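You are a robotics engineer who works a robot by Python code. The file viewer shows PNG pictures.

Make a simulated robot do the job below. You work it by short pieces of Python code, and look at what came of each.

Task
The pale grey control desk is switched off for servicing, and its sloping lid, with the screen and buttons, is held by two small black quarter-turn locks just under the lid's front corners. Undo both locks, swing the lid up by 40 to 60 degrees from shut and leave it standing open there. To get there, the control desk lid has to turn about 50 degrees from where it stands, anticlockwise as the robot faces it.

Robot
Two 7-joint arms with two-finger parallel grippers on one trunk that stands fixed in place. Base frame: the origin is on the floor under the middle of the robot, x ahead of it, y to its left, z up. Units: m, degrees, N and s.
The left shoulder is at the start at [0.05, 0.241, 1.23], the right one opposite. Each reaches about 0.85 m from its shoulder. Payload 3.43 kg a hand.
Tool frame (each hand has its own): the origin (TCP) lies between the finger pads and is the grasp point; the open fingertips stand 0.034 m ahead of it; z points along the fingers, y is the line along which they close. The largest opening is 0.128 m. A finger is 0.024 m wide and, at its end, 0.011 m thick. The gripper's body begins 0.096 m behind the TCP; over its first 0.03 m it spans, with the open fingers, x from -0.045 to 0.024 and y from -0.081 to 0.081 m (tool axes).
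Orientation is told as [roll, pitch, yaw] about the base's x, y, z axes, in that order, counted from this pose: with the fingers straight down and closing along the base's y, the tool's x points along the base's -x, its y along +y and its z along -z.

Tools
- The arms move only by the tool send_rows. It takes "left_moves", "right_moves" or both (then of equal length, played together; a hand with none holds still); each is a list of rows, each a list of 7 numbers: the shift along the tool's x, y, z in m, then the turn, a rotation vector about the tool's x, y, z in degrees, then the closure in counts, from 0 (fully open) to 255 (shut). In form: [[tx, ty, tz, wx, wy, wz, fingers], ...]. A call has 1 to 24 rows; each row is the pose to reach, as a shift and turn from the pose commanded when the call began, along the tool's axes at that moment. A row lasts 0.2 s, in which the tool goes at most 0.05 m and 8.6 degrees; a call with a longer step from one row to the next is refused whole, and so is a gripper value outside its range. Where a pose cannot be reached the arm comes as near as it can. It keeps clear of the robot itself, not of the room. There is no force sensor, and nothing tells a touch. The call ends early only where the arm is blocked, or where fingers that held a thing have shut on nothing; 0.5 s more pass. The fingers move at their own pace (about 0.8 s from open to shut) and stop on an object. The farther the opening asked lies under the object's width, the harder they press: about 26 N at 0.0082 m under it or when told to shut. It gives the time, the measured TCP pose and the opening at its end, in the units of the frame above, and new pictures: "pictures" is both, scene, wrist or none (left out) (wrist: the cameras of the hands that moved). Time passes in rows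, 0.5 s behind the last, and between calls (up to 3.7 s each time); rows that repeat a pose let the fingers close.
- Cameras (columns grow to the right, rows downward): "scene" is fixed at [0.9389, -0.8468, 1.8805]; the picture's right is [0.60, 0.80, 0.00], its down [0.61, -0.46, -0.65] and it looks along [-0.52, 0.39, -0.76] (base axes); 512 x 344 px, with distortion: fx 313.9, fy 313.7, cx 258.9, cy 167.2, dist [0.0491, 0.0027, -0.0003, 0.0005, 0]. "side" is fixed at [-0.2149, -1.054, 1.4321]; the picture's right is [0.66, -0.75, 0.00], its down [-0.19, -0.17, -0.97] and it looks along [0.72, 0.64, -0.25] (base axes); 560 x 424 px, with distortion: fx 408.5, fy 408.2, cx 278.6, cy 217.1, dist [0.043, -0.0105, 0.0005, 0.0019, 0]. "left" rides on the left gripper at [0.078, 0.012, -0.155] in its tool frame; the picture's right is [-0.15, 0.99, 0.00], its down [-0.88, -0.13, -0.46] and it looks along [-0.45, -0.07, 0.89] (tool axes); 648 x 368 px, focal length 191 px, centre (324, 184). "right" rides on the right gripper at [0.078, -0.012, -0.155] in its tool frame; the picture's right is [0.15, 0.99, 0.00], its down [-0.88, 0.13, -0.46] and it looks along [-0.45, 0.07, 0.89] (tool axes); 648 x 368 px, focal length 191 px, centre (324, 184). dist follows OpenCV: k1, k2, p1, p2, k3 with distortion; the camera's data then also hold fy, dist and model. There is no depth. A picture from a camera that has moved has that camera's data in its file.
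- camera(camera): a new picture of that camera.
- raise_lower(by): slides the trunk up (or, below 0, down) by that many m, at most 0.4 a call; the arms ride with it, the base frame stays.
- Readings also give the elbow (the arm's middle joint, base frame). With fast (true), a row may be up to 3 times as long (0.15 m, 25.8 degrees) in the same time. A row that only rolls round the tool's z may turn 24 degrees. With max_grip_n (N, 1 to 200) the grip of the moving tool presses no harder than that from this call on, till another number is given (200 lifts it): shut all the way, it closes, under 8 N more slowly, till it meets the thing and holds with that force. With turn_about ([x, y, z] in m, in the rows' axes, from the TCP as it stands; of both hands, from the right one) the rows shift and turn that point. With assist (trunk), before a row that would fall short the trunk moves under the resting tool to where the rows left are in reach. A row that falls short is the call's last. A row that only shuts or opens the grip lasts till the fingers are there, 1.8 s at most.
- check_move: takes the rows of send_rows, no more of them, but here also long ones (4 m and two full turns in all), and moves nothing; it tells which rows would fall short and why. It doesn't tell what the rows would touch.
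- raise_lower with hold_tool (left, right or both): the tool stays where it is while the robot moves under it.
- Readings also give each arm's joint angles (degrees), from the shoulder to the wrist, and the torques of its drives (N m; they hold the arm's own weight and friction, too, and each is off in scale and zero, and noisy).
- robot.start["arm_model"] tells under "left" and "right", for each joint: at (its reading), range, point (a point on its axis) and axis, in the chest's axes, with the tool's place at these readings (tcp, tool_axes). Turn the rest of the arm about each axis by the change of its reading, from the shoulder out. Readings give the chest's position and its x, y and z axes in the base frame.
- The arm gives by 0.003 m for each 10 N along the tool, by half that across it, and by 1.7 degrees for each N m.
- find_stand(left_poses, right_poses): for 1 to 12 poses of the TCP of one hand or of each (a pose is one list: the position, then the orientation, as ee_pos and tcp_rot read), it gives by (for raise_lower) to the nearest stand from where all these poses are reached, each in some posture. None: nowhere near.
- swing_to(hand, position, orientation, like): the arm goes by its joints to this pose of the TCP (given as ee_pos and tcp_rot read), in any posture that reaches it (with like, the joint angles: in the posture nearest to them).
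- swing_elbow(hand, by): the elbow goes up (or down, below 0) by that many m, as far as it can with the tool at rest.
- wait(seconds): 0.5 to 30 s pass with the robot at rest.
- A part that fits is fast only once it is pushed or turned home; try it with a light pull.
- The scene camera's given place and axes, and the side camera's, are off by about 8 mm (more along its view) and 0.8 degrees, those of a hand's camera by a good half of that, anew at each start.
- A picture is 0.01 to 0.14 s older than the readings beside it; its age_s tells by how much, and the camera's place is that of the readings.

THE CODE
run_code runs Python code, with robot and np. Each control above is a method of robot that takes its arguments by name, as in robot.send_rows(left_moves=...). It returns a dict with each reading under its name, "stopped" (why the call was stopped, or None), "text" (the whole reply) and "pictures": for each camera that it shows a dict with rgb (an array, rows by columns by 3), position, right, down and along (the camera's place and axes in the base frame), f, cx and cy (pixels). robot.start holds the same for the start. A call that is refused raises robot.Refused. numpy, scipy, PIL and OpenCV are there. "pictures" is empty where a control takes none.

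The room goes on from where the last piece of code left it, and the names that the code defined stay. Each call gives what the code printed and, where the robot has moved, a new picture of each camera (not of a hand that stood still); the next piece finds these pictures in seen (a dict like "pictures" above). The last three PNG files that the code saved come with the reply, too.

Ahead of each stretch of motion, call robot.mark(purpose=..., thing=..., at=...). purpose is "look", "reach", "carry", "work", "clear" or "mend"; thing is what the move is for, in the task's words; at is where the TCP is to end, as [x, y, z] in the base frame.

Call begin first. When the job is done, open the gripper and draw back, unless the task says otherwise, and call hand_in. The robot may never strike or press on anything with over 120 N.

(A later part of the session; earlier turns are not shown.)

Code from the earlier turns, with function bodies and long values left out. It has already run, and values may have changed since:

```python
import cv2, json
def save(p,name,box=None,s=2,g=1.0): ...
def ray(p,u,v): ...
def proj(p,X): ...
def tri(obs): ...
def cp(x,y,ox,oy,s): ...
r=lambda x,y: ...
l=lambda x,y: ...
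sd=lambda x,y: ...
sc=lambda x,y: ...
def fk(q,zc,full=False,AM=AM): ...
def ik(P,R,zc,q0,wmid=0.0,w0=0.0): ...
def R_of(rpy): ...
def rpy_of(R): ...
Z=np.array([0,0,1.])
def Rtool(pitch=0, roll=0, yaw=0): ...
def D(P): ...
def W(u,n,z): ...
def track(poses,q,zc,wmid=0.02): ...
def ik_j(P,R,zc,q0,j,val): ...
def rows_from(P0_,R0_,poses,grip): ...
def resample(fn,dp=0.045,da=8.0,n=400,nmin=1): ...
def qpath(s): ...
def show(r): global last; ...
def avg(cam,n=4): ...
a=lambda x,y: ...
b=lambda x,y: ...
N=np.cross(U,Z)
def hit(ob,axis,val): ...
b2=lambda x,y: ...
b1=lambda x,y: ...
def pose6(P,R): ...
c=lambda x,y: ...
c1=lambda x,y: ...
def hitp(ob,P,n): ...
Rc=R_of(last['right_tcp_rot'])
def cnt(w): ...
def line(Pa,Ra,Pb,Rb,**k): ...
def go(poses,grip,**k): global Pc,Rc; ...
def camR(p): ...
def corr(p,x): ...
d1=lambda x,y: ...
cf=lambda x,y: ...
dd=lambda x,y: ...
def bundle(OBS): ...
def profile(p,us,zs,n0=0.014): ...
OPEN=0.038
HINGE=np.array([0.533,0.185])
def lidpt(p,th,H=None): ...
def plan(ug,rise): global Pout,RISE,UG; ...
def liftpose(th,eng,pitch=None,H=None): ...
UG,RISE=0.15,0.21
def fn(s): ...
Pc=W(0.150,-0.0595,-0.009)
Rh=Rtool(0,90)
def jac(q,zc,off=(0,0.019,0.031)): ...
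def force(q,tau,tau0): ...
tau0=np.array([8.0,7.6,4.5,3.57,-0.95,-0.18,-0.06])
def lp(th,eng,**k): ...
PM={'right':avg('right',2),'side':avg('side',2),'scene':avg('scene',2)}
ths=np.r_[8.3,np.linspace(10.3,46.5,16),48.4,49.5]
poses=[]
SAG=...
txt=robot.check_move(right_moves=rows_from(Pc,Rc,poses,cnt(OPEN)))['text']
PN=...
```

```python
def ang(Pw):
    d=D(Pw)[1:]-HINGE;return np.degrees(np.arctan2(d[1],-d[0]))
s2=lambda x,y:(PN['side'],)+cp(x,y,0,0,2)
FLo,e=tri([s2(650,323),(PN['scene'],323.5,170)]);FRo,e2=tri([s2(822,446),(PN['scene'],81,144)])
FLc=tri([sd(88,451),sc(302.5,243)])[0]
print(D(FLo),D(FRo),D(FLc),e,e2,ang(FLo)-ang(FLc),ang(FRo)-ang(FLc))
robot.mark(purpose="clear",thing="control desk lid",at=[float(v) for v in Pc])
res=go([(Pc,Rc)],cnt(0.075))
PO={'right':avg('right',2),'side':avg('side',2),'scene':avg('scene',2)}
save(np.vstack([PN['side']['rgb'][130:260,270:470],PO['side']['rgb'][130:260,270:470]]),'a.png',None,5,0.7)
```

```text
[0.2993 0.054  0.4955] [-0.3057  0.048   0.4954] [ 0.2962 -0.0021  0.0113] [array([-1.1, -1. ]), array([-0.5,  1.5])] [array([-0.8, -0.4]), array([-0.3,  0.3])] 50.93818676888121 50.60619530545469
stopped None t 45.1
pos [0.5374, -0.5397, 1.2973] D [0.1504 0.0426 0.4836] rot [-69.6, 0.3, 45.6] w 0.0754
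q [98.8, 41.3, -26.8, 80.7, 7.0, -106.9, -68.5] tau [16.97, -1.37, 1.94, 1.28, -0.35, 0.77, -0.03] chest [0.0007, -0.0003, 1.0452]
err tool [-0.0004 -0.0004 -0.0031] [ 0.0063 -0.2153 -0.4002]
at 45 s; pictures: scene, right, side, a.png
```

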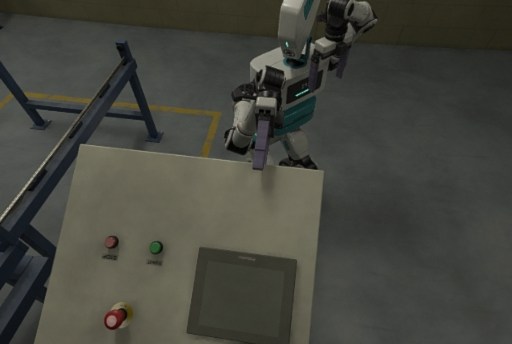

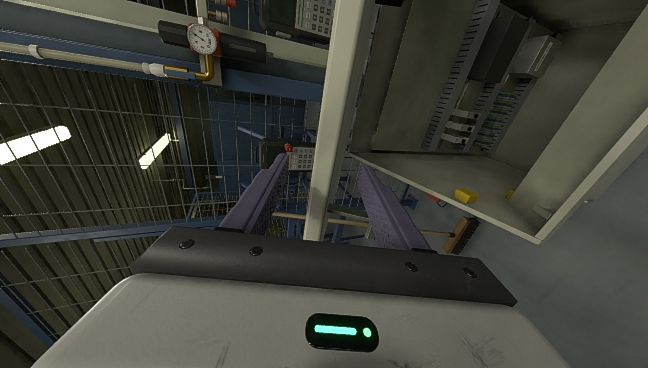

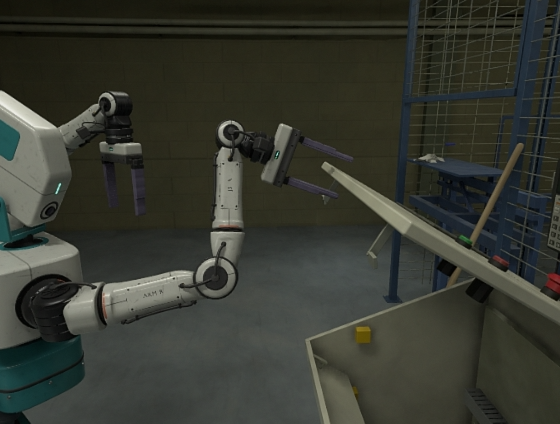

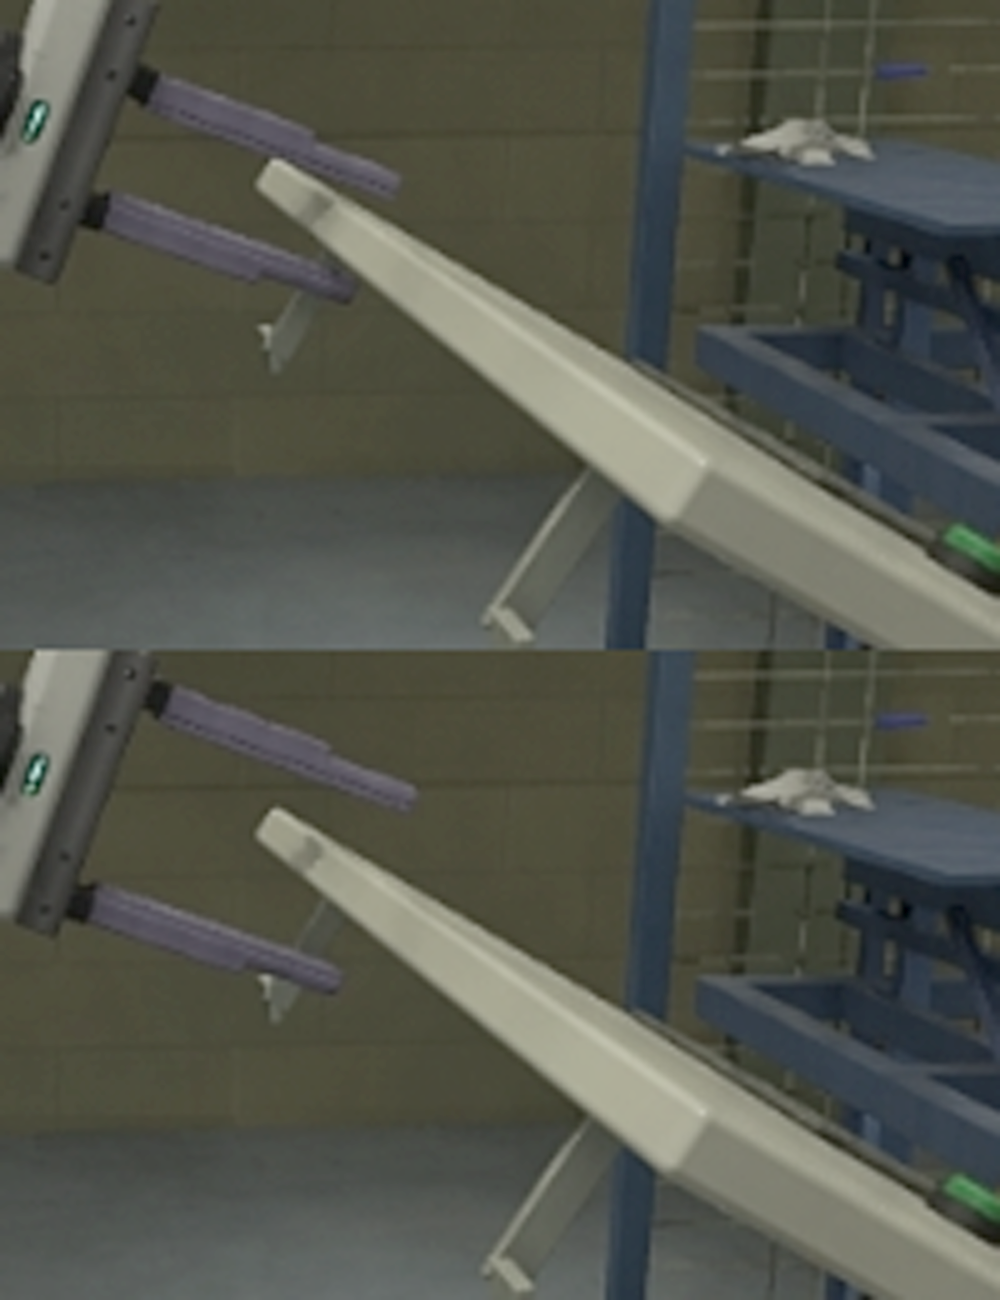

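```python
Pb=Pc-0.13*N+0.015*Z
poses=[(Pc+(Pb-Pc)*s_,Rtool(20.4-12*s_**2,90)) for s_ in (0.12,0.35,0.62,0.86,1.0)]
grips=[cnt(0.09),cnt(0.11),0,0,0]
txt=robot.check_move(right_moves=rows_from(Pc,Rc,poses,grips))['text'];print(txt)
if 'every row' in txt:
    robot.mark(purpose="clear",thing="control desk lid",at=[float(v) for v in Pb])
    res=go(poses,grips)
    robot.wait(seconds=2)
    PP={'side':avg('side',2),'scene':avg('scene',2),'left':avg('left',2)}
    save(np.vstack([PO['side']['rgb'][130:260,270:470],PP['side']['rgb'][130:260,270:470]]),'a.png',None,5,0.7)
    save(PP['left'],'b.png',(0,60,330,300),4,0.7)
    g=lambda p:p['rgb'][225:340,95:305].astype(np.float32).mean(2)
    print(cv2.phaseCorrelate(g(PO['scene']),g(PP['scene'])))
```

```text
every row is in reach
stopped None t 46.6
pos [0.4461, -0.4496, 1.3136] D [ 0.1501 -0.0857  0.4999] rot [-81.9, 0.0, 45.7] w 0.1278
q [124.2, 58.8, -67.1, 110.5, 33.7, -114.9, -38.3] tau [11.51, -5.07, 4.03, -1.71, -0.63, 0.45, -0.06] chest [0.0008, -0.0004, 1.0447]
err tool [-0.0001 -0.0026 -0.0014] [ 0.3    -0.4367 -0.0633]
((-0.006219968252295871, -0.0042655757701624), 1.0018927639649238)
at 49 s; pictures: scene, right, side, a.png, b.png
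```

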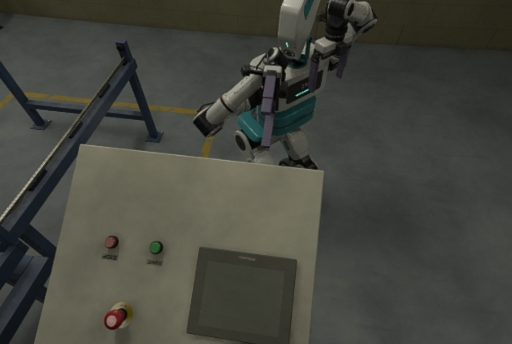

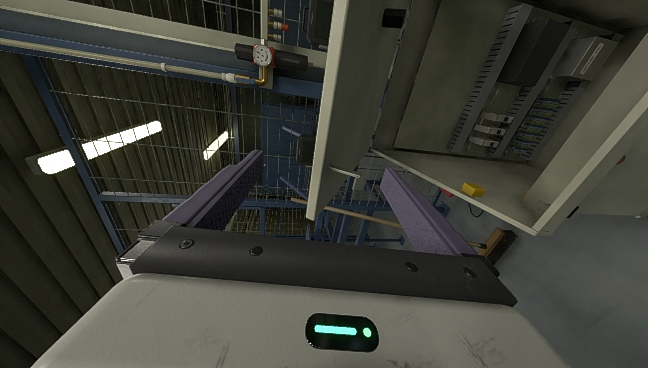

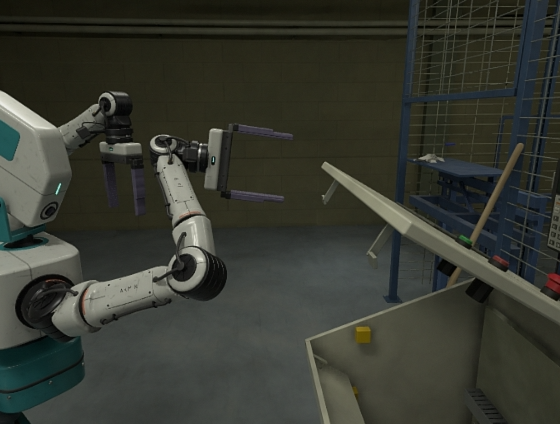

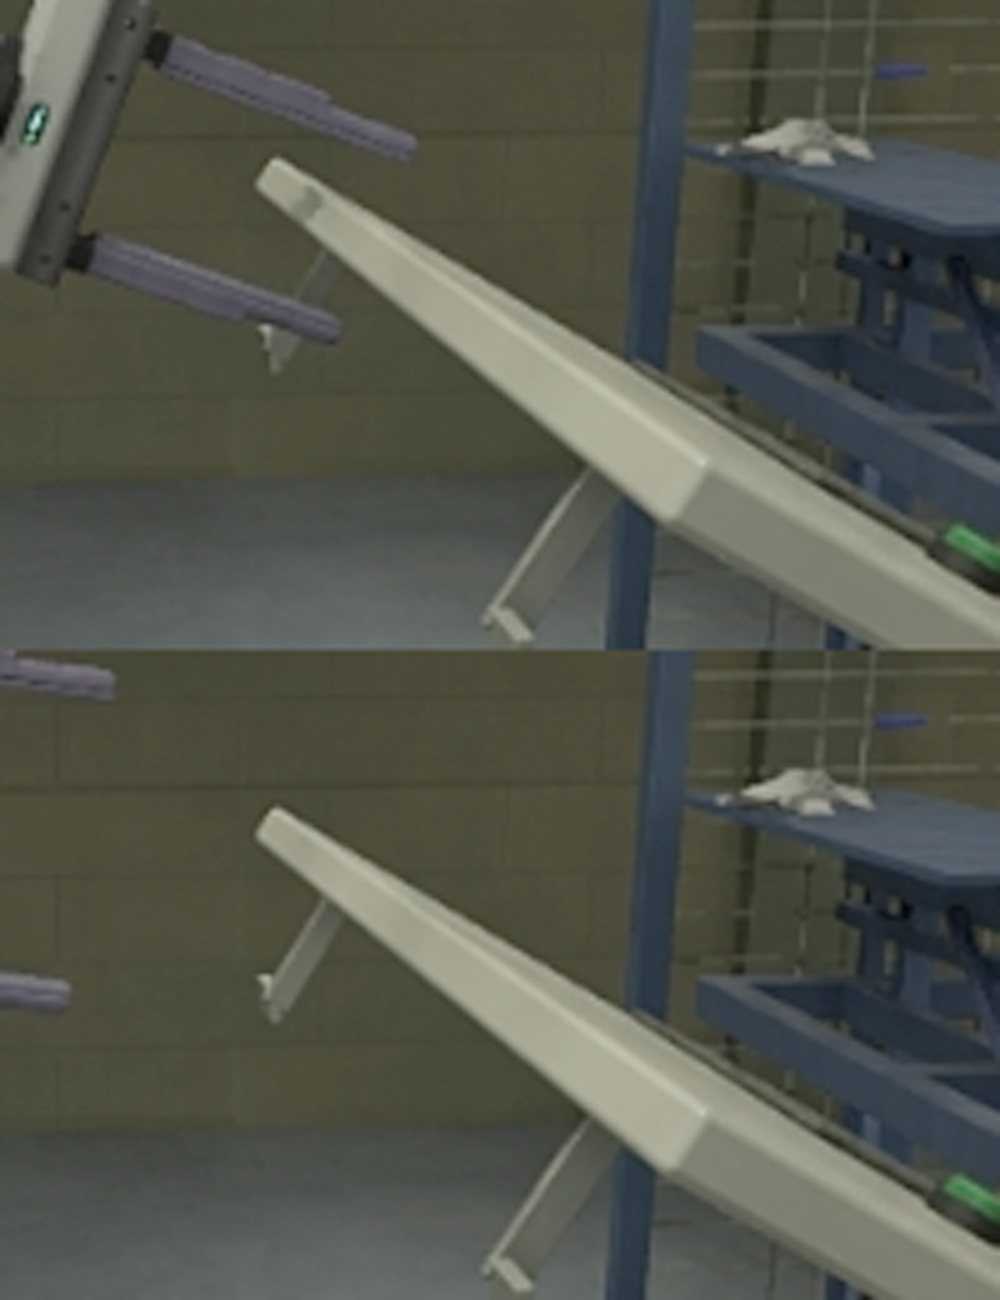

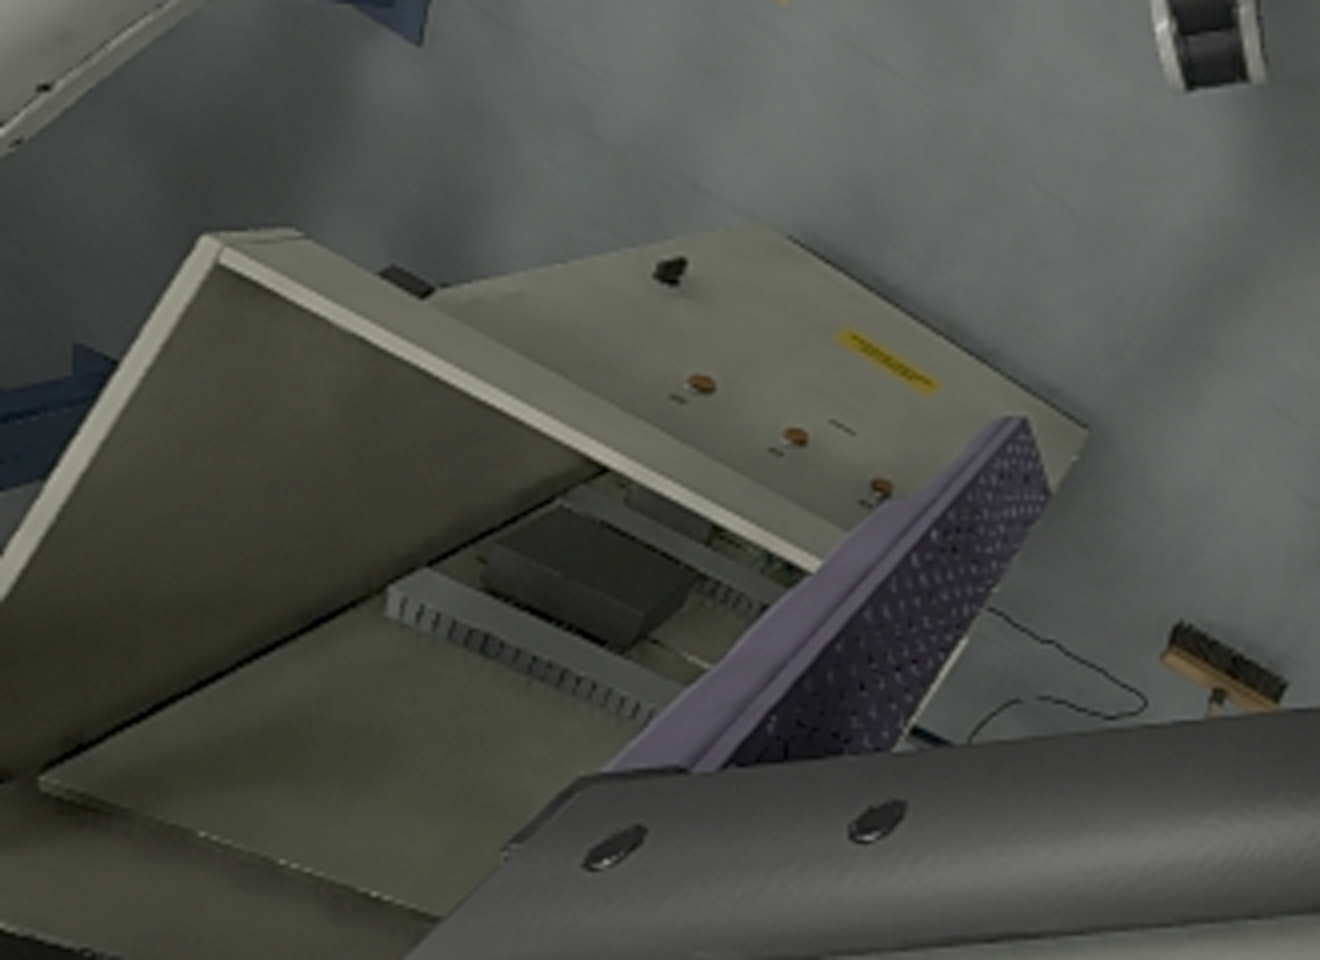

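Request:
hand_in()

```text
Handed in.
```

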